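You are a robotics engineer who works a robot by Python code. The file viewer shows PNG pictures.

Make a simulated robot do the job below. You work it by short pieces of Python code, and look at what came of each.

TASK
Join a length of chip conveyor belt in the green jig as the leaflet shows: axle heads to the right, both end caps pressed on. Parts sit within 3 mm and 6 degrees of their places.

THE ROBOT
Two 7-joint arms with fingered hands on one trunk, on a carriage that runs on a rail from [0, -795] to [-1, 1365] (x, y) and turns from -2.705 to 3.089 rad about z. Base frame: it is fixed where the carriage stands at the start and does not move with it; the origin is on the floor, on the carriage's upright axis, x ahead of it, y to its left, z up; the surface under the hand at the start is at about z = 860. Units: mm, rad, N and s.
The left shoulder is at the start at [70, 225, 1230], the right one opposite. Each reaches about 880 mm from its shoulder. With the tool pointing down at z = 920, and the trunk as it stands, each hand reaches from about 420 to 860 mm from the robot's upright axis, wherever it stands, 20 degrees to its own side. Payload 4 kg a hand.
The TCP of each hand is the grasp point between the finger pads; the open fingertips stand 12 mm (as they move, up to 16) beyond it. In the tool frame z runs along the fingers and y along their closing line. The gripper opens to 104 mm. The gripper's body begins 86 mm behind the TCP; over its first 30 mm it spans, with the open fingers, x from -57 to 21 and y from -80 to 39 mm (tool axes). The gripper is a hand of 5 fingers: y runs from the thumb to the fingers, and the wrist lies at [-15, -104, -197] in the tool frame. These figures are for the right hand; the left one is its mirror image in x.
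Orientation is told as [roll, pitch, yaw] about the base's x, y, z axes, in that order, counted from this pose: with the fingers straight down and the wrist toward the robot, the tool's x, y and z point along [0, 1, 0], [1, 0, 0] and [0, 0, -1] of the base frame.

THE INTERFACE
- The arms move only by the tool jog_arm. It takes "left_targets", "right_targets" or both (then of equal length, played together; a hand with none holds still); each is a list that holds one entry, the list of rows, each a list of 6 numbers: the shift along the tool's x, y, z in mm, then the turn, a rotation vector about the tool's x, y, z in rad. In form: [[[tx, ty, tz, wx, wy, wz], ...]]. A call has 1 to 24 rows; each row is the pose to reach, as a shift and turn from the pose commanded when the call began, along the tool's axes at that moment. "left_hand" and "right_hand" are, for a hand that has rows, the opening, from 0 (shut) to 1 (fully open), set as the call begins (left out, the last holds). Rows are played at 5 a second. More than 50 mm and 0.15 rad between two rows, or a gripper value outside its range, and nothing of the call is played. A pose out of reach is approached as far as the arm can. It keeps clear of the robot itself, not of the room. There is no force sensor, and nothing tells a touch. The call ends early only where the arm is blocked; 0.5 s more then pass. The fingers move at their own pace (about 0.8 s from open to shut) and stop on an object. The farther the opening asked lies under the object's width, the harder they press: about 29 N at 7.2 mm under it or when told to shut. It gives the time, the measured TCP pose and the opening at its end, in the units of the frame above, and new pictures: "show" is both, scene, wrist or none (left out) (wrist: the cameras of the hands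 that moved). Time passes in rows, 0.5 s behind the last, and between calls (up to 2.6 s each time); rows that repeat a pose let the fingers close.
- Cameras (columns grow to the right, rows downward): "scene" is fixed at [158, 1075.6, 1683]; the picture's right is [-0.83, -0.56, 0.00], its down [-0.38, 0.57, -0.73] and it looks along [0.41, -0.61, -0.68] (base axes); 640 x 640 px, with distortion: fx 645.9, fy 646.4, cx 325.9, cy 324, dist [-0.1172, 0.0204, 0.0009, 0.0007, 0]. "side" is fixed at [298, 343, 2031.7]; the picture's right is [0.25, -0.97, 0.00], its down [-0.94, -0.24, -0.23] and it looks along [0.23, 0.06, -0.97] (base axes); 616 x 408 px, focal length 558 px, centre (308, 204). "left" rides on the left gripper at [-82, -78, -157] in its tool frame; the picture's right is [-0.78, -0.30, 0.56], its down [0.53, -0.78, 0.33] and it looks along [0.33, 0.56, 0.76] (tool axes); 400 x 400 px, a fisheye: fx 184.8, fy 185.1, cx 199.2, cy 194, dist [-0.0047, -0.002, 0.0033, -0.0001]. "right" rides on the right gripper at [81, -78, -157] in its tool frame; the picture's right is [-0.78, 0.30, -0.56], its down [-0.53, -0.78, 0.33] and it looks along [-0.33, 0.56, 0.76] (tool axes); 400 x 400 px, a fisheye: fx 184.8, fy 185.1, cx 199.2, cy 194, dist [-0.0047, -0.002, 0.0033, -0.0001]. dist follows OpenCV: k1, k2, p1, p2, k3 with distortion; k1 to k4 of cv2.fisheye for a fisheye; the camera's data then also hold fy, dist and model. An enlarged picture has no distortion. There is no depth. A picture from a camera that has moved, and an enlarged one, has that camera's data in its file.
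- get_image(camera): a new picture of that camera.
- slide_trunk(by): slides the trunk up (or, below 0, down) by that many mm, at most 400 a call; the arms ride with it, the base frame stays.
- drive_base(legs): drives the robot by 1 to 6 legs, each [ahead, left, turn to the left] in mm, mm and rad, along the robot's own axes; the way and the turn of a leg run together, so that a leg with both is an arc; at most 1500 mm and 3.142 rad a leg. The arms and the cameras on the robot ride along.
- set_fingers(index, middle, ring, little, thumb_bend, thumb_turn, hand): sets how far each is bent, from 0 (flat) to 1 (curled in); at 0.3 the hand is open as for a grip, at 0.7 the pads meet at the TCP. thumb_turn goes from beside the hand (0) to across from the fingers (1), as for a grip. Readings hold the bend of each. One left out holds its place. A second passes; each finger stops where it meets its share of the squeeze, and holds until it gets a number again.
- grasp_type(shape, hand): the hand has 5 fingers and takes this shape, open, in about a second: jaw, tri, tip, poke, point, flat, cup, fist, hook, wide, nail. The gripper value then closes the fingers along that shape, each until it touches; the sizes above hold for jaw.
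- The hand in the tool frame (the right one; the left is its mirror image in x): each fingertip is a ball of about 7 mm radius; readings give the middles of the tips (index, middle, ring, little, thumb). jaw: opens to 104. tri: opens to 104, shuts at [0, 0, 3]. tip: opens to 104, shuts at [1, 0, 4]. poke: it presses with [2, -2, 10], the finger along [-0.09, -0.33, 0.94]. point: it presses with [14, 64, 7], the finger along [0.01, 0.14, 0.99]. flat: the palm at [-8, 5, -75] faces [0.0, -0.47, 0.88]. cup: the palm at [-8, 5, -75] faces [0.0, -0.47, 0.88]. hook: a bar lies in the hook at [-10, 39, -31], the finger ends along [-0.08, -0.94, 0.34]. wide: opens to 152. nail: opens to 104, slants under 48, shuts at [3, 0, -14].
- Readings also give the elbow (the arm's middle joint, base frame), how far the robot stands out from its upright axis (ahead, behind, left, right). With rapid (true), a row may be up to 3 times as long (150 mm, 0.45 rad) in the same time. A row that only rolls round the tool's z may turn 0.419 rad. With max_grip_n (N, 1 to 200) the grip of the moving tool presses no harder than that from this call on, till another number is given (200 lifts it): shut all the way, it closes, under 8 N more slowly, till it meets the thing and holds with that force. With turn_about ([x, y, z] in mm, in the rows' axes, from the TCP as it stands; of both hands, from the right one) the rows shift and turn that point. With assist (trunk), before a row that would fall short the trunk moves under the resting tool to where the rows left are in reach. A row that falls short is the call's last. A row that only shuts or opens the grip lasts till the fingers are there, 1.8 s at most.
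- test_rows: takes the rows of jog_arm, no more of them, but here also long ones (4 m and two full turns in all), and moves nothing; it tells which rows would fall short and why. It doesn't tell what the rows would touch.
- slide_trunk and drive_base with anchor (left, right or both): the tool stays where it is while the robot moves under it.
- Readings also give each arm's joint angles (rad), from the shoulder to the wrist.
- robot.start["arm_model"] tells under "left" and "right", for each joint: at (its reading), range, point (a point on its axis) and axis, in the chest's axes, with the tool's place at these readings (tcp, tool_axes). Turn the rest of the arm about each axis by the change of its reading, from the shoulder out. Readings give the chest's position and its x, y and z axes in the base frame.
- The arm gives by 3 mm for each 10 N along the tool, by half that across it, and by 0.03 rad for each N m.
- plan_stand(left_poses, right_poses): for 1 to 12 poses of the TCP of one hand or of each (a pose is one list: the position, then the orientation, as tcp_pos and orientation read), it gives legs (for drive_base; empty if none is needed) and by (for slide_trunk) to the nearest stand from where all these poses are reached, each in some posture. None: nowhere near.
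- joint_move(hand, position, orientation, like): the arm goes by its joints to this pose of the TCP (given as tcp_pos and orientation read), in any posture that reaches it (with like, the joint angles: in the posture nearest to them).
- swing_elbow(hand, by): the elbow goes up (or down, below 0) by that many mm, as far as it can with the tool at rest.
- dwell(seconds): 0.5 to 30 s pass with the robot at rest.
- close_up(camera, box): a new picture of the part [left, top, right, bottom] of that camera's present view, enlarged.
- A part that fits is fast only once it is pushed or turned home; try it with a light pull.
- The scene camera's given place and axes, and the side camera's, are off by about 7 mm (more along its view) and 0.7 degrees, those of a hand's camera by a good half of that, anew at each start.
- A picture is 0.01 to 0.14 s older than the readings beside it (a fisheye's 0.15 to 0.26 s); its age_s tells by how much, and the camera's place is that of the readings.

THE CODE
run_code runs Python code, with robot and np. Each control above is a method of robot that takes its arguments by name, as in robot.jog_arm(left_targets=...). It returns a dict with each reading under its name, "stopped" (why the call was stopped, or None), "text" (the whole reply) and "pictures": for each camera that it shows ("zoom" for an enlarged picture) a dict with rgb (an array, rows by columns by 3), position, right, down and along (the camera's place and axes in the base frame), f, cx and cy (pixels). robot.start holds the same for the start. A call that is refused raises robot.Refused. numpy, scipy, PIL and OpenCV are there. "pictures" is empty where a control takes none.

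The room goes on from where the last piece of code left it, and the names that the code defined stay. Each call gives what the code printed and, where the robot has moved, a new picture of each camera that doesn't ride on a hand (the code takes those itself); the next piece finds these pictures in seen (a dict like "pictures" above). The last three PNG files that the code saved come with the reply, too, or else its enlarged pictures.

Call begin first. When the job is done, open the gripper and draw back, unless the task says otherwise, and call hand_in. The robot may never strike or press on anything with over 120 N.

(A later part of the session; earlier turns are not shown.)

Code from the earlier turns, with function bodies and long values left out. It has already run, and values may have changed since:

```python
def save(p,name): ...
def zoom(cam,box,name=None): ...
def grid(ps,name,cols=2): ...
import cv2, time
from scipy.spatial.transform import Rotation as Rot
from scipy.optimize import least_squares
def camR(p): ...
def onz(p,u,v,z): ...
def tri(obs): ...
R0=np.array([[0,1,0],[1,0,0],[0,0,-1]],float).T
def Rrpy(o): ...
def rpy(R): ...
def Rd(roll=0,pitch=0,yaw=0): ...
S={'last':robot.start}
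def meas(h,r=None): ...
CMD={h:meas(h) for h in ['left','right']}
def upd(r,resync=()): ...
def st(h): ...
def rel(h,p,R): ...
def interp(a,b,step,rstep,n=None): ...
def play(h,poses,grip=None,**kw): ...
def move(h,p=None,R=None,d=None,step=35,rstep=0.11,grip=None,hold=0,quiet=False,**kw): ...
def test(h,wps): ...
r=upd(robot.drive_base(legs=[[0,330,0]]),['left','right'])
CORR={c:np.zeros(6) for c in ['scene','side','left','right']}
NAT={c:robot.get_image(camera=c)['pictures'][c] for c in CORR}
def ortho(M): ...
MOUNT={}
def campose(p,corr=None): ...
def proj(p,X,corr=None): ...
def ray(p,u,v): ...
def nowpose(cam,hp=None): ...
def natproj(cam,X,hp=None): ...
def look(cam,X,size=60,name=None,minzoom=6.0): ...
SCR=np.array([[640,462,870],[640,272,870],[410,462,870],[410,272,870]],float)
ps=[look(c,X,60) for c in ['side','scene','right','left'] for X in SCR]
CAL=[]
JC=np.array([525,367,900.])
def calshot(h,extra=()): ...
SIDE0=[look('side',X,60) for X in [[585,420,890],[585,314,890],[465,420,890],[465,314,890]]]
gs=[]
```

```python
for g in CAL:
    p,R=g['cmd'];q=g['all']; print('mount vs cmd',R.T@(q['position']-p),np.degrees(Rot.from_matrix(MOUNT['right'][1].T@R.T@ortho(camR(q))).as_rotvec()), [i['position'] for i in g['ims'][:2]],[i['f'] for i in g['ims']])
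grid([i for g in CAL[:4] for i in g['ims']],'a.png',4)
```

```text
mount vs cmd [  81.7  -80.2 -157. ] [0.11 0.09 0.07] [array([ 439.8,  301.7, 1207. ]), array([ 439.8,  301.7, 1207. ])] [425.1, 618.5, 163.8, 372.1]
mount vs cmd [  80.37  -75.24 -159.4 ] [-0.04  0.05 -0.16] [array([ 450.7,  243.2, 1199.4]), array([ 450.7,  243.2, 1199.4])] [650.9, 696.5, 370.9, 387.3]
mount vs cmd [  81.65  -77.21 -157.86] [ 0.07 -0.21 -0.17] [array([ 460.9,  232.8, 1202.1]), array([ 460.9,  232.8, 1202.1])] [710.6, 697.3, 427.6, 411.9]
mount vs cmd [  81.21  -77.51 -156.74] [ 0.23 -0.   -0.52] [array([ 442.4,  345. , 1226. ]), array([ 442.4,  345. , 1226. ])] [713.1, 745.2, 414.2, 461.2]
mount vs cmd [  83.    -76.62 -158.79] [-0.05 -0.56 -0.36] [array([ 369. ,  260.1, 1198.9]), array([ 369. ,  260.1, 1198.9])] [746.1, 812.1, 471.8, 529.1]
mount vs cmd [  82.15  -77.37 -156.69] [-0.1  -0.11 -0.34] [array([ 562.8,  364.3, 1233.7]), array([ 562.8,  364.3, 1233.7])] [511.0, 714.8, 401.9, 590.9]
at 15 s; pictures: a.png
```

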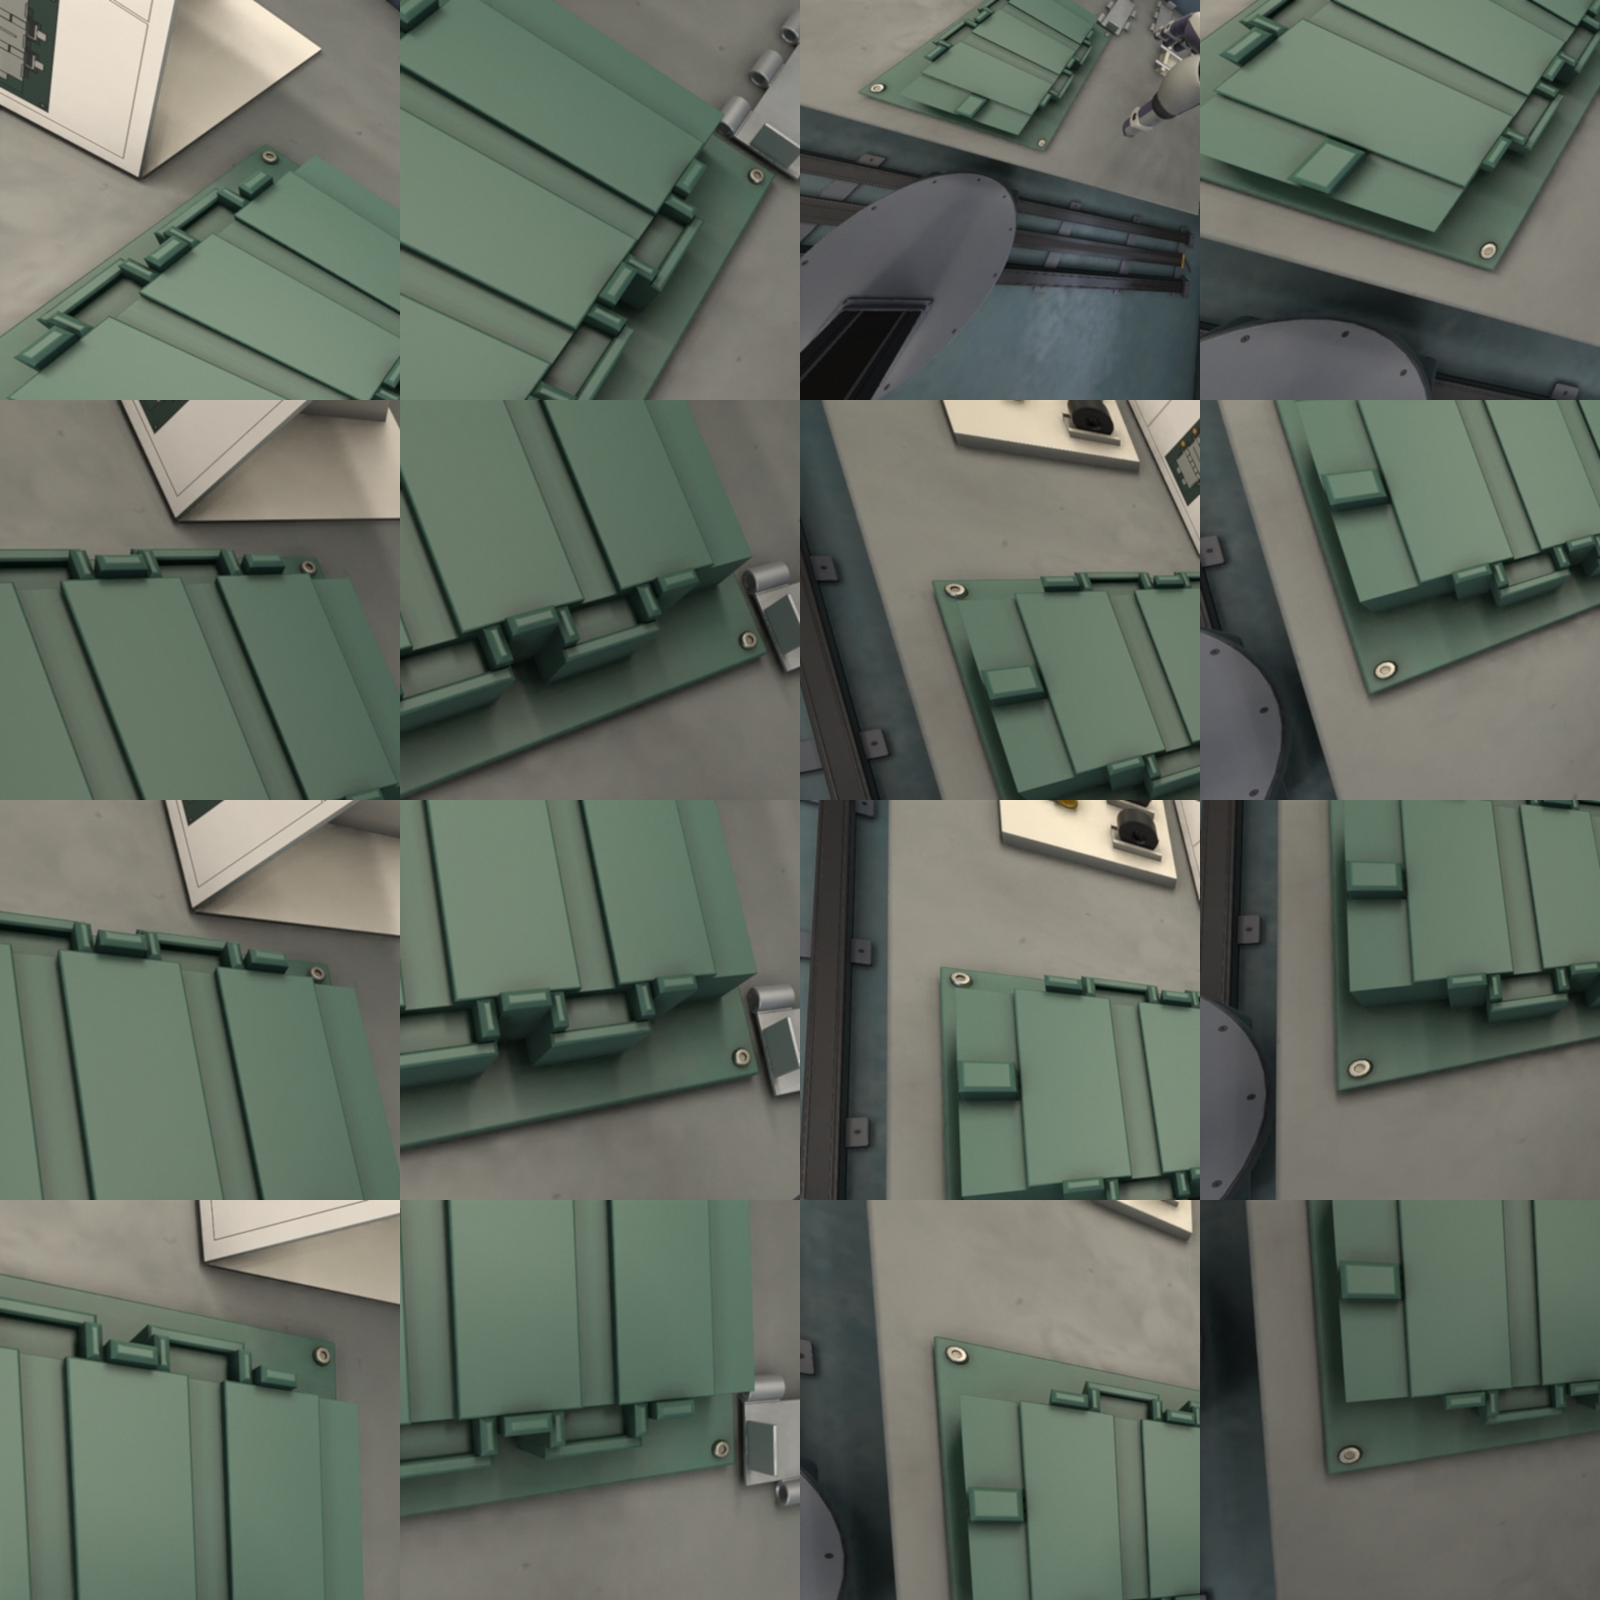

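```python
move('right',[430,60,1120],Rd(0,0,0))
gs=[]
for p,R in [([480,520,1060],Rd(0,0,0)),([530,500,1050],Rd(0,0,-40)),([560,450,1050],Rd(0,0,-75)),([540,430,1080],Rd(15,15,-50)),([470,490,1040],Rd(-15,-10,-10)),([540,440,1060],Rd(0,20,15))]:
    move('left',p,R); gs.append(calshot('left')); print(S['last']['left_joint angles'])
grid([i for g in gs[:4] for i in g['ims']],'a.png',4)
```

```text
right pos [ 430.5   58.8 1117.9] rpy [0.23 0.34 0.57] err [ 0.5 -1.2 -2.1] [0.23 0.34 0.57] gap 103.6
left pos [ 481.   522.5 1060.1] rpy [-0.23  0.06 -0.11] err [1.  2.5 0.1] [-0.23  0.06 -0.11] gap 103.7
mount [ -82.49  -77.49 -157.39] [ 0.03 -0.13  0.09]
[-0.789, 2.334, 0.757, 2.295, 1.121, -0.986, 1.588]
left pos [ 531.5  503.3 1050.7] rpy [ -0.34  -0.23 -39.76] err [1.5 3.3 0.7] [-0.41  0.04  0.24] gap 103.7
mount [ -82.25  -77.55 -156.32] [ 0.09 -0.09  0.17]
[-0.883, 2.32, 0.74, 2.002, 1.628, -0.518, 0.408]
left pos [ 562.3  450.9 1049.8] rpy [ -0.23  -0.29 -75.17] err [ 2.3  0.9 -0.2] [-0.34  0.15 -0.17] gap 103.7
mount [ -82.54  -78.62 -157.27] [-0.15 -0.2   0.03]
[-1.161, 2.442, 1.03, 1.642, 2.309, -0.756, -0.73]
left pos [ 539.4  430.9 1082.2] rpy [ 15.07  14.61 -49.79] err [-0.6  0.9  2.2] [-0.26 -0.3   0.19] gap 103.7
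mount [ -81.07  -77.31 -154.75] [-0.14 -0.16  0.07]
[-1.152, 2.562, 1.243, 1.854, 1.517, -1.098, 0.323]
left pos [ 470.5  491.3 1042.4] rpy [-15.41 -10.31  -9.91] err [0.5 1.3 2.4] [-0.45 -0.24  0.02] gap 103.7
mount [ -81.32  -77.9  -155.29] [-0.03 -0.13  0.12]
[-0.913, 2.101, 0.742, 2.395, 0.686, -0.71, 1.696]
left pos [ 534.4  445.2 1058.8] rpy [-1.72 18.28 13.06] err [-5.6  5.2 -1.2] [-1.16 -2.06 -1.37] gap 103.7
mount [ -79.73  -77.85 -157.63] [ 0.12  0.   -0.05]
[-1.159, 2.559, 1.199, 1.812, 1.546, -1.285, 1.457]
at 30 s; pictures: scene, side, a.png
```

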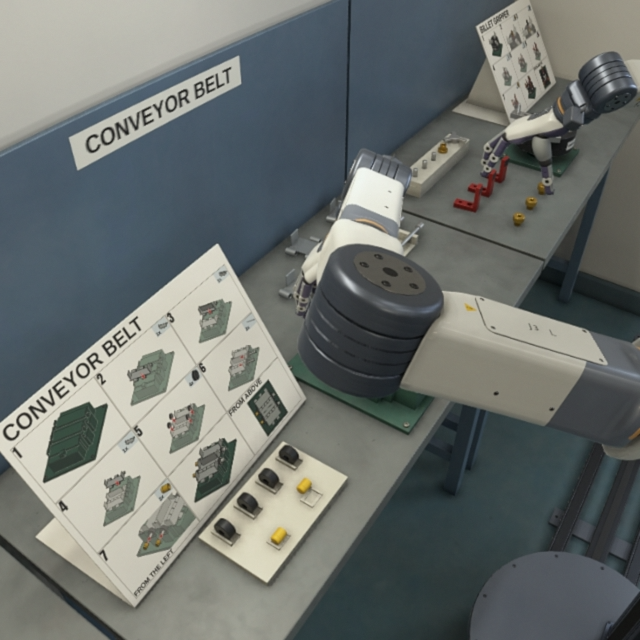

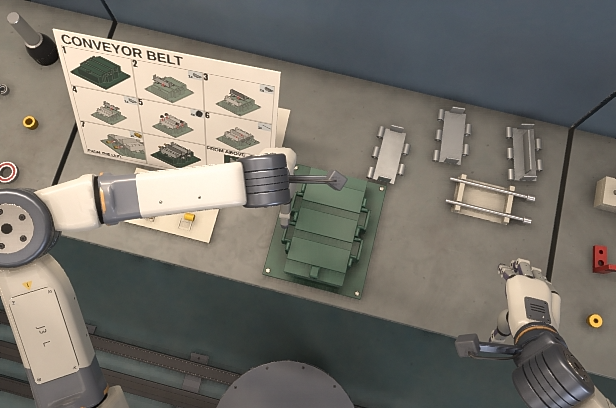

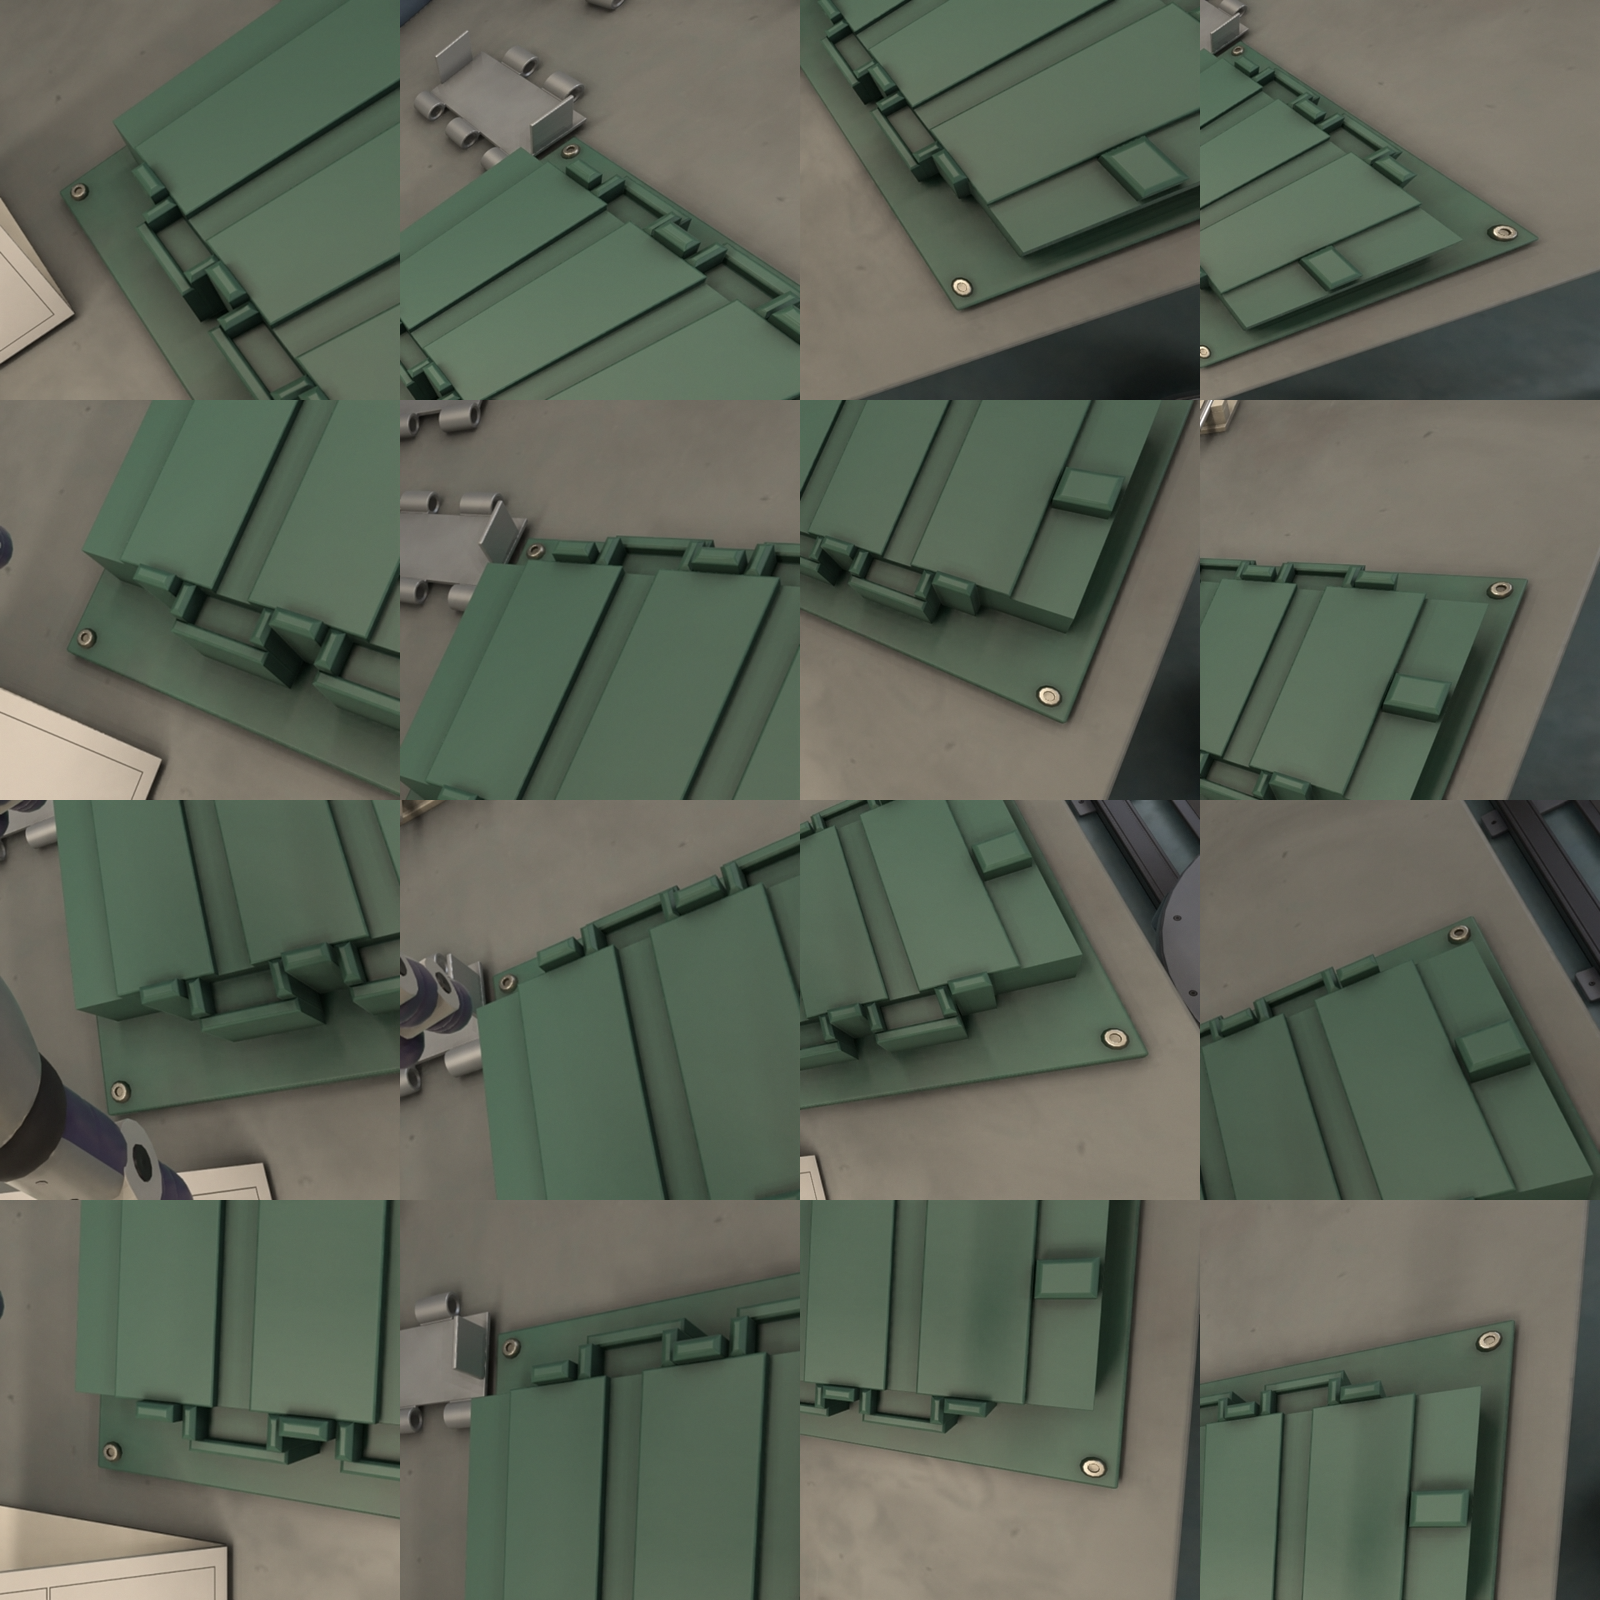

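```python
def rect(p,c,size,res=0.2,ax=None,ay=None):
    # orthophoto: image up = +x (ax), image left = +y (ay)
    ax=np.array([1,0,0.]) if ax is None else np.array(ax,float); ay=np.array([0,1,0.]) if ay is None else np.array(ay,float)
    sx,sy=(size,size) if np.isscalar(size) else size
    nx=int(sx/res);ny=int(sy/res)
    i,j=np.mgrid[0:nx,0:ny]
    P=np.array(c,float)+((nx-1)/2-i)[...,None]*res*ax+((ny-1)/2-j)[...,None]*res*ay
    uv=(proj(p,P)-PIXOFF).astype(np.float32)
    return cv2.remap(np.asarray(p['rgb']),uv[...,0],uv[...,1],cv2.INTER_CUBIC),P
PIXOFF=0.5
yy,xx=np.mgrid[-40:41,-40:41]*0.2; rr=np.hypot(xx,yy)
TPL=np.exp(-((rr-3.3)/1.1)**2)+0.35*(rr<2.5); TPL=TPL.astype(np.float32)
def findscrew(p,X,size=50):
    im,P=rect(p,X,size)
    g=im[...,0].astype(np.float32)
    m=cv2.matchTemplate(g,TPL,cv2.TM_CCOEFF_NORMED); m[~np.isfinite(m)]=0
    i,j=np.unravel_index(m.argmax(),m.shape)
    W=P[i+40,j+40]; return proj(p,W),m.max(),cv2.resize(im[i:i+81,j:j+81],(80,80)),W
OBS=[];th=[]
for gi,g in enumerate(CAL):
    for k in range(4):
        uv,s,t,W=findscrew(g['ims'][k],SCR[k]); th.append(t)
        print(gi,k,round(s,2),W[:2],end=' | ')
        if s>0.6: OBS.append((gi,g['ims'][k],k,uv))
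    print()
for k in range(4):
    uv,s,t,W=findscrew(SIDE0[k],SCR[k]); th.append(t); print(s,W); OBS.append((-1,SIDE0[k],k,uv))
grid(th,'a.png',12)
```

```text
0 0 0.82 [648.7 462.3] | 0 1 0.83 [650.1 270.7] | 0 2 0.89 [417.5 460.7] | 0 3 0.91 [417.9 270.1] | 
1 0 0.73 [652.7 470.1] | 1 1 0.83 [652.5 276.1] | 1 2 0.82 [418.1 468.7] | 1 3 0.91 [418.1 276.1] | 
2 0 0.75 [649.5 469.3] | 2 1 0.85 [649.3 276.5] | 2 2 0.81 [416.3 468.1] | 2 3 0.9 [416.1 276.3] | 
3 0 0.86 [649.5 465.9] | 3 1 0.83 [650.7 274.1] | 3 2 0.87 [417.9 463.9] | 3 3 0.87 [418.7 273.7] | 
4 0 0.43 [623.1 467.3] | 4 1 0.67 [655.5 273.3] | 4 2 0.84 [420.9 466.3] | 4 3 0.88 [420.9 273.9] | 
5 0 0.89 [651.7 459.1] | 5 1 0.88 [651.3 267.9] | 5 2 0.88 [421.1 460.3] | 5 3 0.9 [418.9 269.1] | 
6 0 0.77 [643.9 449.9] | 6 1 0.72 [645.1 256.9] | 6 2 0.86 [412.1 449.9] | 6 3 0.84 [411.7 257.3] | 
7 0 0.77 [640.5 449.9] | 7 1 0.65 [634.1 257.7] | 7 2 0.86 [409.5 458.7] | 7 3 0.78 [402.1 266.7] | 
8 0 0.82 [636.3 461.7] | 8 1 0.71 [636.3 271.5] | 8 2 0.86 [406.3 461.3] | 8 3 0.72 [405.9 270.7] | 
9 0 0.81 [635.9 457.9] | 9 1 0.76 [636.3 267.7] | 9 2 0.83 [406.1 457.9] | 9 3 0.84 [406.1 267.1] | 
10 0 0.64 [641.9 453.1] | 10 1 0.39 [646.9 259.7] | 10 2 0.85 [410.1 452.3] | 10 3 0.82 [411.1 259.1] | 
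11 0 0.85 [641.9 453.5] | 11 1 0.85 [642.5 260.7] | 11 2 0.86 [409.7 452.9] | 11 3 0.88 [409.1 260.7] | 
0.8059848 [641.7 458.5 870. ]
0.7766456 [641.9 267.1 870. ]
0.7666273 [410.1 458.3 870. ]
0.68407804 [410.5 267.1 870. ]
at 30 s; pictures: a.png
```

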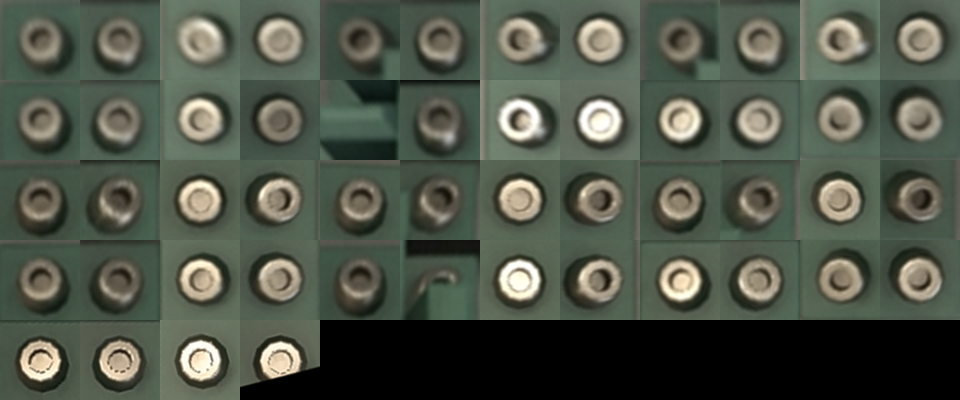

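```python
def BA(OBS,SCR0,skip=()):
    obs=[o for o in OBS if o[0] not in skip]
    cams=['left','right','side']
    def un(x): return x[:12].reshape(4,3),{c:x[12+6*i:18+6*i]*np.r_[1,1,1,.01,.01,.01] for i,c in enumerate(cams)}
    def res(x):
        X,C=un(x); r=[]
        for gi,p,k,uv in obs:
            d=np.linalg.norm(X[k]-p['position'])
            r+=list((proj(p,X[k],C[p['cam']])-uv)*d/p['f'])
        for i in range(3): r+=list(x[12+6*i:15+6*i]/5*0.5)+list(x[15+6*i:18+6*i]/0.8*0.5)
        return np.array(r)
    s=least_squares(res,np.r_[SCR0.ravel(),np.zeros(18)],loss='soft_l1',f_scale=0.7)
    X,C=un(s.x); print(X); 
    for c in C: print(c,C[c][:3],np.degrees(C[c][3:]))
    r=s.fun[:2*len(obs)].reshape(-1,2)
    for gi in sorted(set(o[0] for o in obs)): print(gi,np.array([r[i] for i,o in enumerate(obs) if o[0]==gi]).ravel())
    return X,C
X,C=BA(OBS,SCR,skip=(7,))
move('left',[480,520,1060],Rd(0,0,-30))
for i in range(4):
    r=upd(robot.dwell(seconds=0.5)); st('left'); p=robot.get_image(camera='left')['pictures']['left']; print('   cam',p['position'],r['left_joint angles'],r['chest position'])
```

```text
[[642.96 458.13 874.84]
 [641.   271.97 876.84]
 [417.35 459.06 876.58]
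 [416.22 273.57 877.7 ]]
left [-3.55 -1.48  7.84] [-0.13 -0.42  0.61]
right [-2.21 -0.93  1.98] [-0.87 -0.2   0.03]
side [ 0.15 -1.03 27.41] [ 0.15 -0.04  0.39]
-1 [ 0.02  0.01 -0.1   0.17  0.2  -0.13 -0.1  -0.05]
0 [ 0.98 -2.99  0.27 -1.73 -0.27 -3.5  -0.69 -2.24]
1 [-0.83  1.59 -1.24  0.84 -0.29  1.88  0.24  0.85]
2 [ 0.93  0.12  0.43 -0.18  1.33 -0.33  2.52 -0.55]
3 [-0.28 -0.74 -1.42 -0.77 -1.72 -2.59 -1.41 -0.69]
4 [0.83 0.54 3.94 0.94 1.41 0.09]
5 [-2.18  3.01 -1.25  2.47  1.18  4.74 -0.4   1.26]
6 [-0.11  1.36 -0.31  0.98 -0.4   1.26 -0.24  1.38]
8 [-0.29  0.03 -0.74 -1.2   0.64 -0.45 -0.21 -2.85]
9 [-0.35  0.8  -1.43  0.44 -0.47  1.16 -0.45  0.14]
10 [ 1.14 -0.27 -0.43 -0.58  1.65  0.32]
11 [ 0.8  -1.14  0.65 -1.43  1.04 -1.11  1.33 -1.35]
left pos [ 478.9  528.6 1056. ] rpy [ -0.11  -2.64 -31.17] err [-1.1  8.6 -4. ] [-1.44 -2.21 -1.17] gap 103.7
left pos [ 478.9  528.6 1056.1] rpy [ -0.11  -2.64 -31.17] err [-1.1  8.6 -3.9] [-1.44 -2.21 -1.17] gap 103.7
   cam [ 362.2  502.5 1207.8] [-0.871, 2.063, 0.838, 2.251, 1.297, -0.728, 0.745] [1.9, 339.8, 1226.8]
left pos [ 478.9  528.6 1056.1] rpy [ -0.11  -2.64 -31.17] err [-1.1  8.6 -3.9] [-1.44 -2.21 -1.17] gap 103.7
   cam [ 362.2  502.5 1207.8] [-0.871, 2.063, 0.838, 2.251, 1.297, -0.728, 0.745] [1.9, 339.8, 1226.8]
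left pos [ 478.9  528.6 1056.1] rpy [ -0.11  -2.64 -31.17] err [-1.1  8.6 -3.9] [-1.44 -2.21 -1.17] gap 103.7
   cam [ 362.2  502.5 1207.8] [-0.871, 2.063, 0.838, 2.251, 1.297, -0.728, 0.745] [1.9, 339.8, 1226.8]
left pos [ 478.9  528.6 1056.1] rpy [ -0.11  -2.64 -31.17] err [-1.1  8.6 -3.9] [-1.44 -2.21 -1.17] gap 103.7
   cam [ 362.2  502.5 1207.8] [-0.871, 2.063, 0.838, 2.251, 1.297, -0.728, 0.745] [1.9, 339.8, 1226.8]
at 34 s; pictures: scene, side
```

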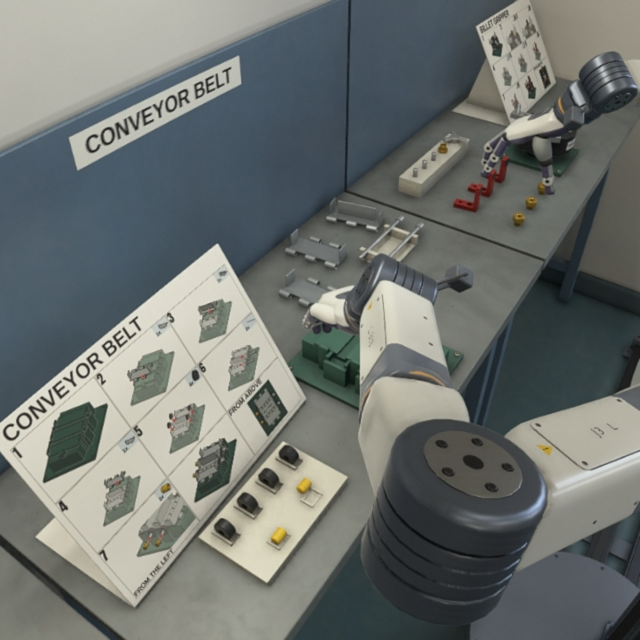

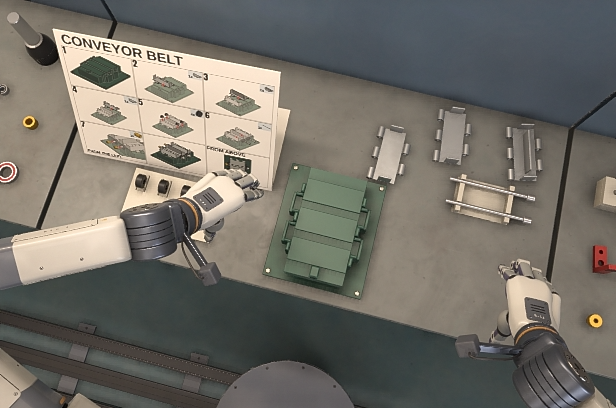

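```python
def notes(r):
    keys=('clock','left_','right_','trunk travel','robot x','stands out','chest ')
    return [l for l in r['text'].split('\n') if l and not l.startswith(keys)]
def play(h,poses,grip=None,**kw):
    for i in range(0,len(poses),24):
        ch=poses[i:i+24]
        a={h+'_targets':[[rel(h,*q) for q in ch]]}
        if grip is not None and i==0: a[h+'_hand']=float(grip)
        r=robot.jog_arm(**a,**kw); upd(r)
        CMD[h]=ch[-1]
        n=notes(r)
        if n: print('NOTE',n)
        if r.get('stopped') or any('out of reach' in l or 'short' in l for l in n):
            upd(robot.dwell(seconds=0.5)); CMD[h]=meas(h); return False
    return True
def wait(s=0.7): return upd(robot.dwell(seconds=s))
def sync(h): CMD[h]=meas(h)
sync('left')
CAL=[]
def calshot(h):
    wait(1.0)
    g={'h':h,'hp':meas(h),'cmd':CMD[h],'r':S['last'],'ims':[look(h,X,60) for X in SCR]}
    g['q']=[look(h,X,130) for X in [[565,410,910],[565,320,910],[485,410,910],[485,320,910]]]
    CAL.append(g); st(h); return g
SCR=np.array([[645,460,865],[645,269,865],[413,460,865],[413,269,865]],float)
for p,R in [([480,520,1060],Rd(0,0,0)),([530,500,1050],Rd(0,0,-40)),([560,480,1050],Rd(0,0,-65)),([530,480,1080],Rd(15,10,-50)),([470,490,1020],Rd(-15,-10,-10)),([520,500,1030],Rd(0,15,0)),([500,520,1000],Rd(-20,0,-30)),([520,480,1130],Rd(0,0,-30))]:
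    move('left',p,R,quiet=True); calshot('left')
move('left',[400,800,1150],Rd(0,0,-30))
```

```text
NOTE ["left joints allow a turn about the tool's z of: [2.793, -1.047]"]
left pos [ 479.3  520.  1061. ] rpy [ 0.29  0.06 -0.17] err [-0.7  0.   1. ] [ 0.29  0.06 -0.17] gap 103.7
NOTE ["left joints allow a turn about the tool's z of: [1.396, -1.396]"]
left pos [ 529.2  500.1 1050.8] rpy [  0.11  -0.17 -40.16] err [-0.8  0.1  0.8] [-0.02 -0.21 -0.16] gap 103.7
NOTE ["left joints allow a turn about the tool's z of: [0.698, -0.349]"]
left pos [ 557.2  479.7 1050.3] rpy [ -0.11   0.06 -65.32] err [-2.8 -0.3  0.3] [ 0.    0.13 -0.32] gap 103.7
NOTE ["left joints allow a turn about the tool's z of: [1.047, -0.873]"]
left pos [ 528.6  480.  1080.5] rpy [ 14.9   10.2  -50.13] err [-1.4  0.   0.5] [ 0.09  0.21 -0.12] gap 103.7
NOTE ["left joints allow a turn about the tool's z of: [3.316, -1.745]"]
left pos [ 468.8  489.  1019.3] rpy [-14.78  -9.74 -10.43] err [-1.2 -1.  -0.7] [ 0.26  0.22 -0.39] gap 103.7
NOTE ["left joints allow a turn about the tool's z of: [1.745, -0.524]"]
left pos [ 519.4  500.7 1028.4] rpy [ 0.23 15.01 -0.23] err [-0.6  0.7 -1.6] [ 0.22  0.01 -0.29] gap 103.7
NOTE ["left joints allow a turn about the tool's z of: [0.175, 0.0]"]
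left pos [498.5 520.4 999.2] rpy [-19.71   0.06 -29.97] err [-1.5  0.4 -0.8] [ 0.28 -0.1   0.03] gap 103.7
NOTE ["left joints allow a turn about the tool's z of: [1.745, -1.047]"]
left pos [ 519.6  477.2 1131.5] rpy [ -0.17   0.57 -30.02] err [-0.4 -2.8  1.5] [ 0.14  0.58 -0.02] gap 103.7
NOTE ["left joints allow a turn about the tool's z of: [2.618, -3.491]"]
left pos [ 400.4  799.3 1151.6] rpy [ -0.     0.4  -30.08] err [ 0.4 -0.7  1.6] [ 0.2   0.35 -0.08] gap 103.7
at 59 s; pictures: scene, side, 219_zoom.png, 220_zoom.png, 221_zoom.png
```

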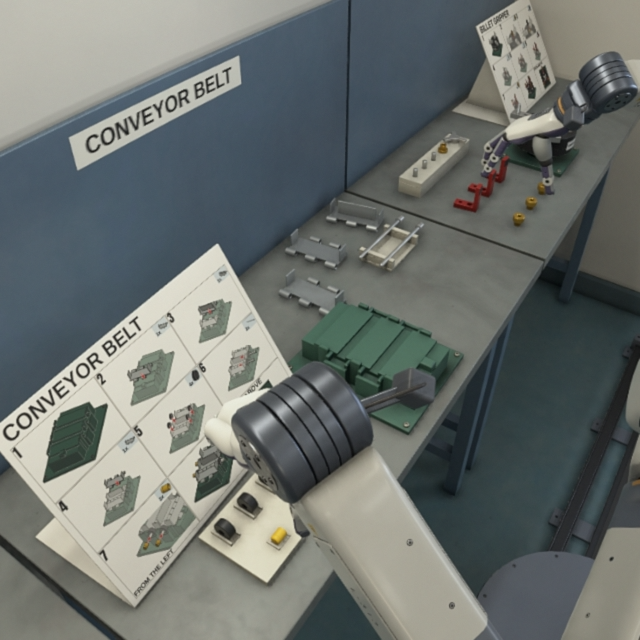

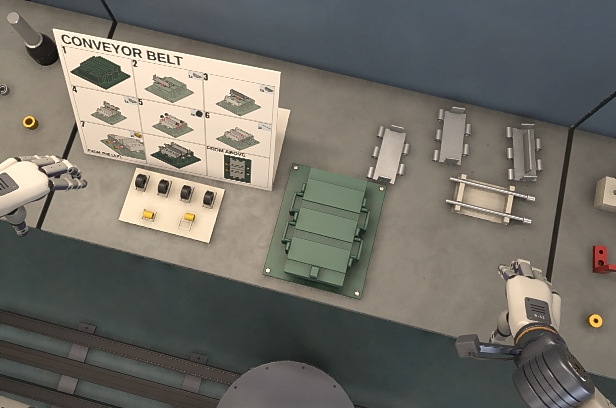

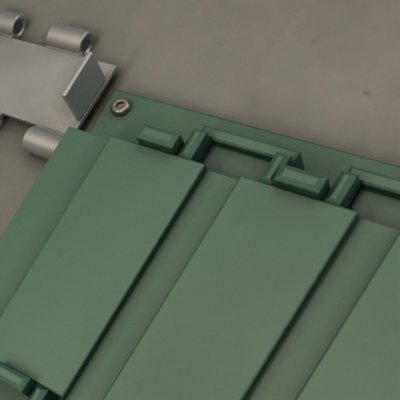

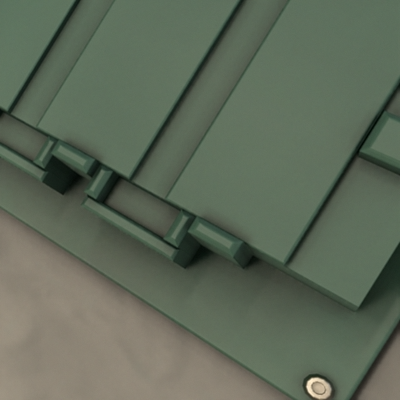

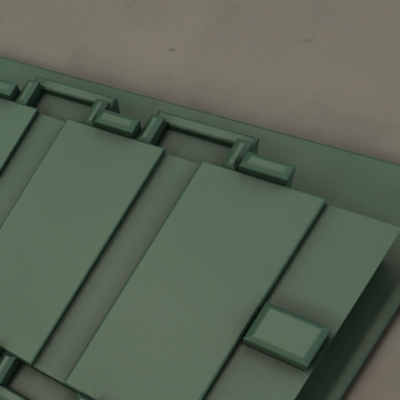

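```python
for p,R in [([520,220,1050],Rd(0,0,0)),([560,230,1040],Rd(0,0,40)),([560,280,1080],Rd(-15,15,45)),([490,240,1020],Rd(15,-10,10)),([560,260,1040],Rd(0,20,-15)),([520,210,1000],Rd(20,0,20)),([520,250,1130],Rd(0,0,20)),([480,280,1040],Rd(0,0,-30))]:
    move('right',p,R,quiet=True); calshot('right')
move('right',[430,60,1120],Rd(0,0,0))
OBS=[];th=[]
for gi,g in enumerate(CAL):
    for k in range(4):
        uv,s,t,W=findscrew(g['ims'][k],SCR[k],60); th.append(t)
        print(gi,k,round(s,2),W[:2],end=' | ')
        if s>0.6: OBS.append((gi,g['ims'][k],k,uv))
    print()
SIDE1=[look('side',X,60) for X in SCR]
for k in range(4):
    uv,s,t,W=findscrew(SIDE1[k],SCR[k]); th.append(t); OBS.append((-1,SIDE1[k],k,uv))
grid(th,'a.png',12)
X,C=BA(OBS,SCR)
```

```text
NOTE ["right joints allow a turn about the tool's z of: [5.236, -0.873]"]
right pos [ 519.3  221.3 1049.3] rpy [-0.29  0.23  0.34] err [-0.7  1.3 -0.7] [-0.29  0.23  0.34] gap 103.6
NOTE ["right joints allow a turn about the tool's z of: [6.109, -0.175]"]
right pos [ 558.1  230.7 1039.7] rpy [ 0.    0.11 40.34] err [-1.9  0.7 -0.3] [-0.07  0.09  0.34] gap 103.6
NOTE ["right joints allow a turn about the tool's z of: [2.618, -0.175]"]
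right pos [ 559.   281.9 1077.7] rpy [-14.61  15.01  45.61] err [-1.   1.9 -2.3] [0.26 0.28 0.51] gap 103.6
NOTE ["right joints allow a turn about the tool's z of: [5.411, -0.698]"]
right pos [ 488.2  241.4 1019.2] rpy [ 14.9  -10.03  10.54] err [-1.8  1.4 -0.8] [-0.1  -0.04  0.52] gap 103.6
NOTE ["right joints allow a turn about the tool's z of: [1.745, -1.047]"]
right pos [ 558.6  260.3 1039.1] rpy [ -0.17  20.17 -14.55] err [-1.4  0.3 -0.9] [-0.11  0.2   0.51] gap 103.6
NOTE ["right joints allow a turn about the tool's z of: [5.76, -0.349]"]
right pos [518.7 208.5 998.9] rpy [20.23  0.06 20.23] err [-1.3 -1.5 -1.1] [0.19 0.13 0.23] gap 103.6
NOTE ["right joints allow a turn about the tool's z of: [5.585, -0.524]"]
right pos [ 519.   252.3 1127.2] rpy [ 0.    0.   20.51] err [-1.   2.3 -2.8] [ 0.   -0.    0.51] gap 103.6
NOTE ["right joints allow a turn about the tool's z of: [4.538, -1.571]"]
right pos [ 477.8  280.7 1037.4] rpy [ -0.06   0.06 -29.51] err [-2.2  0.7 -2.6] [-0.02  0.08  0.49] gap 103.6
NOTE ["right joints allow a turn about the tool's z of: [5.411, -0.524]"]
right pos [ 430.4   57.5 1119.1] rpy [ 0.11 -0.17  0.29] err [ 0.4 -2.5 -0.9] [ 0.12 -0.17  0.29] gap 103.6
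0 0 0.74 [645.5 452.7] | 0 1 0.7 [646.1 258.1] | 0 2 0.85 [411.3 452.7] | 0 3 0.84 [411.1 258.3] | 
1 0 0.75 [640.1 456.7] | 1 1 0.64 [639.9 263.5] | 1 2 0.85 [406.9 456.9] | 1 3 0.78 [406.5 263.5] | 
2 0 0.79 [638.3 459.1] | 2 1 0.63 [638.1 265.9] | 2 2 0.85 [404.5 458.9] | 2 3 0.7 [404.3 265.1] | 
3 0 0.76 [639.3 457.3] | 3 1 0.72 [639.9 263.7] | 3 2 0.84 [406.3 457.3] | 3 3 0.85 [406.1 263.1] | 
4 0 0.58 [646.1 452.7] | 4 1 0.31 [649.5 253.1] | 4 2 0.85 [410.5 452.7] | 4 3 0.8 [410.5 256.9] | 
5 0 0.82 [644.7 453.3] | 5 1 0.78 [644.9 258.7] | 5 2 0.85 [409.9 453.3] | 5 3 0.79 [409.5 258.7] | 
6 0 0.53 [638.3 455.3] | 6 1 0.4 [637.9 247.1] | 6 2 0.83 [406.3 452.9] | 6 3 0.53 [405.9 256.7] | 
7 0 0.81 [639.3 455.5] | 7 1 0.79 [639.1 262.5] | 7 2 0.85 [406.3 455.9] | 7 3 0.86 [405.9 262.5] | 
8 0 0.82 [653.5 465.9] | 8 1 0.78 [654.5 271.7] | 8 2 0.89 [418.9 465.1] | 8 3 0.88 [418.7 271.5] | 
9 0 0.7 [651.9 471.3] | 9 1 0.79 [652.1 276.5] | 9 2 0.82 [416.3 469.7] | 9 3 0.9 [416.3 276.1] | 
10 0 0.85 [650.5 468.3] | 10 1 0.81 [651.1 273.7] | 10 2 0.89 [415.3 466.9] | 10 3 0.87 [415.7 273.3] | 
11 0 0.41 [627.1 474.1] | 11 1 0.63 [658.5 274.1] | 11 2 0.84 [420.3 470.7] | 11 3 0.87 [420.1 275.1] | 
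12 0 0.9 [649.9 463.5] | 12 1 0.85 [650.7 269.9] | 12 2 0.89 [416.5 462.3] | 12 3 0.88 [416.3 269.5] | 
13 0 0.36 [653.1 471.9] | 13 1 0.74 [655.5 276.7] | 13 2 0.6 [418.5 471.3] | 13 3 0.87 [418.3 276.9] | 
14 0 0.85 [654.5 467.7] | 14 1 0.83 [655.3 273.3] | 14 2 0.9 [419.3 467.1] | 14 3 0.9 [419.5 273.3] | 
15 0 0.86 [652.1 460.7] | 15 1 0.77 [653.3 265.5] | 15 2 0.91 [417.3 460.5] | 15 3 0.85 [417.1 265.5] | 
[[644.29 460.42 873.71]
 [642.96 270.45 874.58]
 [414.46 461.66 873.95]
 [413.43 271.64 873.32]]
left [-6.22  2.97  2.41] [ 0.35 -0.35  0.23]
right [ 2.44  3.06 -1.92] [-0.41 -0.45  0.29]
side [-0.65 -1.5   5.68] [ 0.14 -0.06  0.39]
-1 [ 0.12  0.16 -0.05  0.03 -0.06 -0.12 -0.02 -0.08]
0 [-0.02  0.12 -0.48  0.16 -0.55  0.06 -0.45 -0.12]
1 [ 0.1  -0.72  0.15 -1.44  1.52 -0.68  1.72 -2.29]
2 [-0.32  0.16 -0.1  -0.3   0.8   0.27  0.38  0.12]
3 [ 0.06  2.13  0.24  2.9   0.3   2.46 -0.7   4.32]
4 [-1.07 -0.6  -0.17 -0.01]
5 [0.01 0.57 0.11 0.19 0.21 1.29 1.26 0.53]
6 [-0.88 -0.68]
7 [-0.2  -0.35 -0.43 -0.6   0.03 -0.47 -0.23 -0.89]
8 [ 0.19  0.13  0.32  0.19 -0.34  0.6  -0.2   0.15]
9 [ 0.24 -0.37  0.31 -0.11 -0.33 -0.63  0.01  0.02]
10 [-0.65 -0.16 -0.57 -0.54  0.13 -0.15  0.53 -1.13]
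11 [0.63 0.05 2.38 1.13 0.76 0.92]
12 [ 0.47  0.28  0.32  0.4   0.11 -0.1   0.07 -0.49]
13 [-0.12  0.25 -0.38  1.22]
14 [-0.23  0.67 -0.52  0.59  0.64  0.8  -0.42  0.2 ]
15 [-0.17 -1.3  -0.4  -1.18 -0.3  -2.01 -1.24 -1.23]
at 86 s; pictures: scene, side, a.png
```

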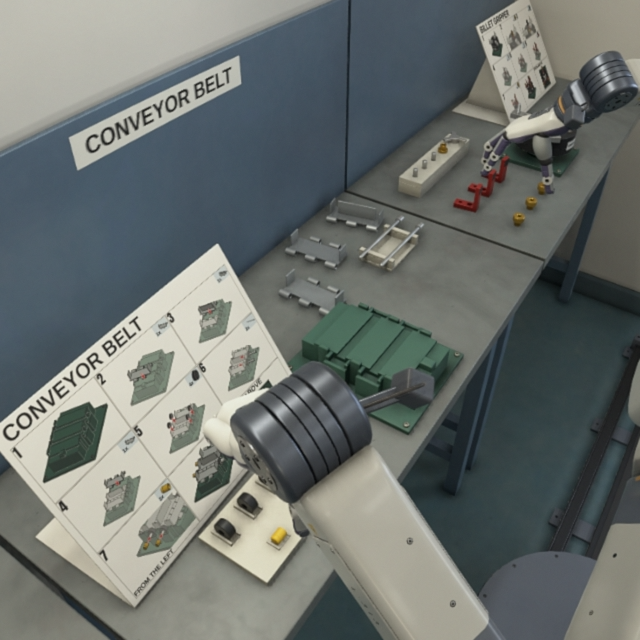

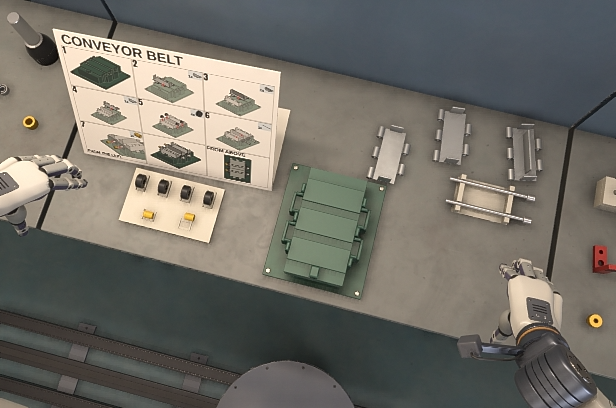

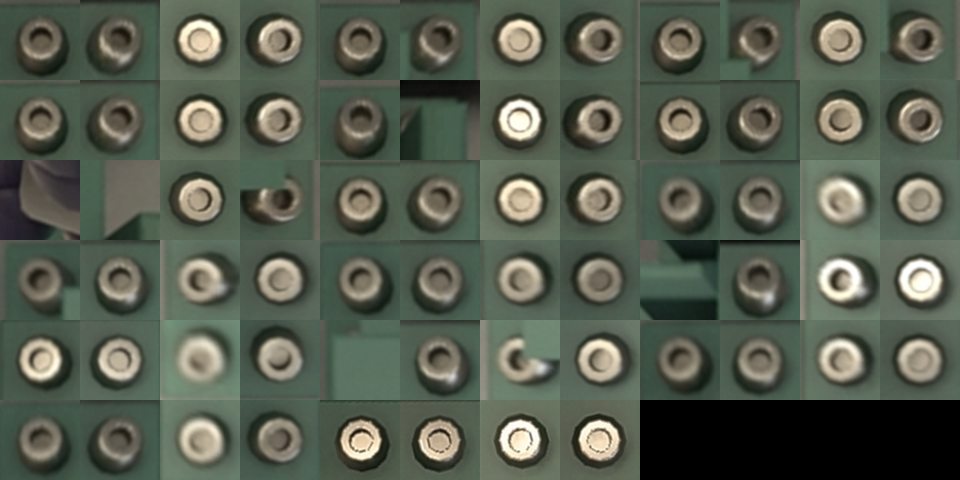

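```python
def notes(r):
    keys=('clock','left_','right_','trunk travel','robot x','stands out','chest ','left joints allow','right joints allow')
    return [l for l in r['text'].split('\n') if l and not l.startswith(keys)]
def campose(p,corr=None):
    c=CORR[p['cam']] if corr is None else corr
    if '_R' not in p: p['_R']=ortho(camR(p))
    R=p['_R']; o=np.array(p['position'],float)+R@c[:3]; R=R@Rot.from_rotvec(c[3:]).as_matrix()
    d=p.get('adj')
    if d is not None: o=o+d[:3]; R=Rot.from_rotvec(d[3:]).as_matrix()@R
    return o,R
SC0=np.array([[115,95,0],[115,-95,0],[-115,95,0],[-115,-95,0]],float)
def BA2(OBS):
    cams=['left','right','side']; n=len(CAL); sc=np.r_[1,1,1,.01,.01,.01]
    def res(x):
        X=SC0@Rot.from_euler('z',x[3]*.01).as_matrix().T+x[:3]; C={c:x[4+6*i:10+6*i]*sc for i,c in enumerate(cams)}
        A=x[22:].reshape(n,6)*sc; r=[]
        for gi,p,k,uv in OBS:
            p['adj']=A[gi] if gi>=0 else None
            r+=list((proj(p,X[k],C[p['cam']])-uv)*np.linalg.norm(X[k]-p['position'])/p['f']/0.3)
        for i,c in enumerate(cams): r+=list(C[c][:3]/(4 if i<2 else 7))+list(C[c][3:]/np.radians(0.3 if i<2 else .5))
        for gi,g in enumerate(CAL):
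            p=g['ims'][0]; R=p['_R']; h=g['h']
            Rt=Rot.from_rotvec(A[gi][3:]).as_matrix()@R@MN[h][1].T; pt=p['position']+A[gi][:3]-Rt@MN[h][0]
            Rt0=R@MN[h][1].T; pt0=p['position']-Rt0@MN[h][0]
            r+=list((pt-pt0)/1.0)+list(A[gi][3:]/0.002)
            r+=list((pt-g['hp'][0])/1.0)+list(Rot.from_matrix(Rt@g['hp'][1].T).as_rotvec()/0.002)
        return np.array(r)
    s=least_squares(res,np.r_[529,366,874,0,np.zeros(18+6*n)],loss='soft_l1',f_scale=1.5)
    x=s.x; cov=np.linalg.inv(s.jac.T@s.jac); print(x[:3],np.degrees(x[3]*.01),np.sqrt(np.diag(cov))[:4])
    for i,c in enumerate(cams): CORR[c]=x[4+6*i:10+6*i]*sc; print(c,CORR[c][:3],np.degrees(CORR[c][3:]))
    A=x[22:].reshape(n,6)*sc
    for gi,g in enumerate(CAL):
        for p in g['ims']+g['q']: p['adj']=A[gi]
    f=s.fun; m=2*len(OBS); print('rms obs',np.sqrt(np.mean(f[:m]**2))*.3); pr=f[m+18:].reshape(n,12); print('rms pose',np.sqrt((pr**2).mean(0)))
    return x
MN={}
for h in ['left','right']:
    gs=[g for g in CAL if g['h']==h]
    ps=np.array([g['hp'][1].T@(g['ims'][0]['position']-g['hp'][0]) for g in gs]); Rs=Rot.from_matrix([g['hp'][1].T@ortho(camR(g['ims'][0])) for g in gs])
    MN[h]=(ps.mean(0),Rs.mean().as_matrix()); print(h,ps.mean(0),ps.std(0),np.degrees((Rs*Rs.mean().inv()).as_rotvec()).std(0))
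    MOUNT[h]=MN[h]
x=BA2(OBS)
JP=x[:3].copy(); JY=x[3]*.01
```

```text
left [ -81.7   -77.69 -156.45] [0.53 0.83 1.06] [0.1  0.09 0.05]
right [  81.59  -77.5  -157.73] [0.73 0.96 0.9 ] [0.06 0.06 0.07]
Traceback (most recent call last):
  File "code14", line 43, in <module>
    x=BA2(OBS)
  File "code14", line 29, in BA2
    s=least_squares(res,np.r_[529,366,874,0,np.zeros(18+6*n)],loss='soft_l1',f_scale=1.5)
  File "code14", line 23, in res
    p=g['ims'][0]; R=p['_R']; h=g['h']
                     ~^^^^^^
KeyError: '_R'
at 86 s; pictures: none, as the robot has not moved
```

```python
for g in CAL:
    for p in g['ims']+g['q']: campose(p)
t=time.time();x=BA2(OBS);print(time.time()-t)
JP=x[:3].copy(); JY=x[3]*.01
```

```text
[528.24 365.84 873.17] 0.02401676443323781 [0.5  0.49 0.93 0.25]
left [-5.8   1.02  1.83] [-0.12 -0.34  0.08]
right [ 1.87  4.97 -1.48] [-0.11 -0.46  0.1 ]
side [-1.36 -1.54  6.11] [ 0.09 -0.04  0.05]
rms obs 0.11887315745561726
rms pose [0.55 0.54 0.61 0.41 0.37 0.29 0.47 0.5  0.56 0.31 0.46 0.38]
14.05489706993103
at 86 s; pictures: none, as the robot has not moved
```

```python
from PIL import ImageDraw
J=np.array([528.2,365.8,860.])
def gridimg(p,c,size,res=0.2,ax=None,ay=None,org=None,step=10,gain=1.0):
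    im,P=rect(p,c,size,res,ax,ay); im=np.clip(im.astype(float)*gain,0,255).astype(np.uint8).copy()
    ax=np.array([1,0,0.]) if ax is None else np.array(ax,float); ay=np.array([0,1,0.]) if ay is None else np.array(ay,float)
    org=np.zeros(3) if org is None else org
    a=(P[:,0]-org)@ax; b=(P[0]-org)@ay; ov=im.copy()
    for v in np.arange(np.ceil(a.min()/step)*step,a.max(),step):
        i=int(round((a[0]-v)/res)); cv2.line(ov,(0,i),(im.shape[1],i),(255,255,0),1); cv2.putText(im,'%g'%v,(2,i-2),0,0.38,(255,255,255),1,cv2.LINE_AA);cv2.putText(ov,'%g'%v,(2,i-2),0,0.38,(255,255,255),1,cv2.LINE_AA)
    for v in np.arange(np.ceil(b.min()/step)*step,b.max(),step):
        j=int(round((b[0]-v)/res)); cv2.line(ov,(j,0),(j,im.shape[0]),(255,255,0),1); cv2.putText(im,'%g'%v,(j+2,10),0,0.38,(255,255,255),1,cv2.LINE_AA);cv2.putText(ov,'%g'%v,(j+2,10),0,0.38,(255,255,255),1,cv2.LINE_AA)
    return cv2.addWeighted(im,0.75,ov,0.25,0)
SJ=look('side',J+[0,0,50],270)
SCJ=[look('scene',J+[a,b,50],60) for a,b in [(0,0)]]
grid([gridimg(SJ,J+[0,0,55],(260,220),0.25,org=J,gain=1.4),gridimg(CAL[1]['q'][0],J+[0,0,55],(260,220),0.25,org=J,gain=1.4)],'a.png')
grid([gridimg(CAL[1]['q'][k],J+[0,59,40],(80,240),0.2,ax=[0,0,1],ay=[-1,0,0],org=J,gain=1.6) for k in [0,2]]+[gridimg(CAL[6]['q'][k],J+[0,59,40],(80,240),0.2,ax=[0,0,1],ay=[-1,0,0],org=J,gain=1.6) for k in [2]],'b.png',1)
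```

```text
at 86 s; pictures: a.png, b.png
```

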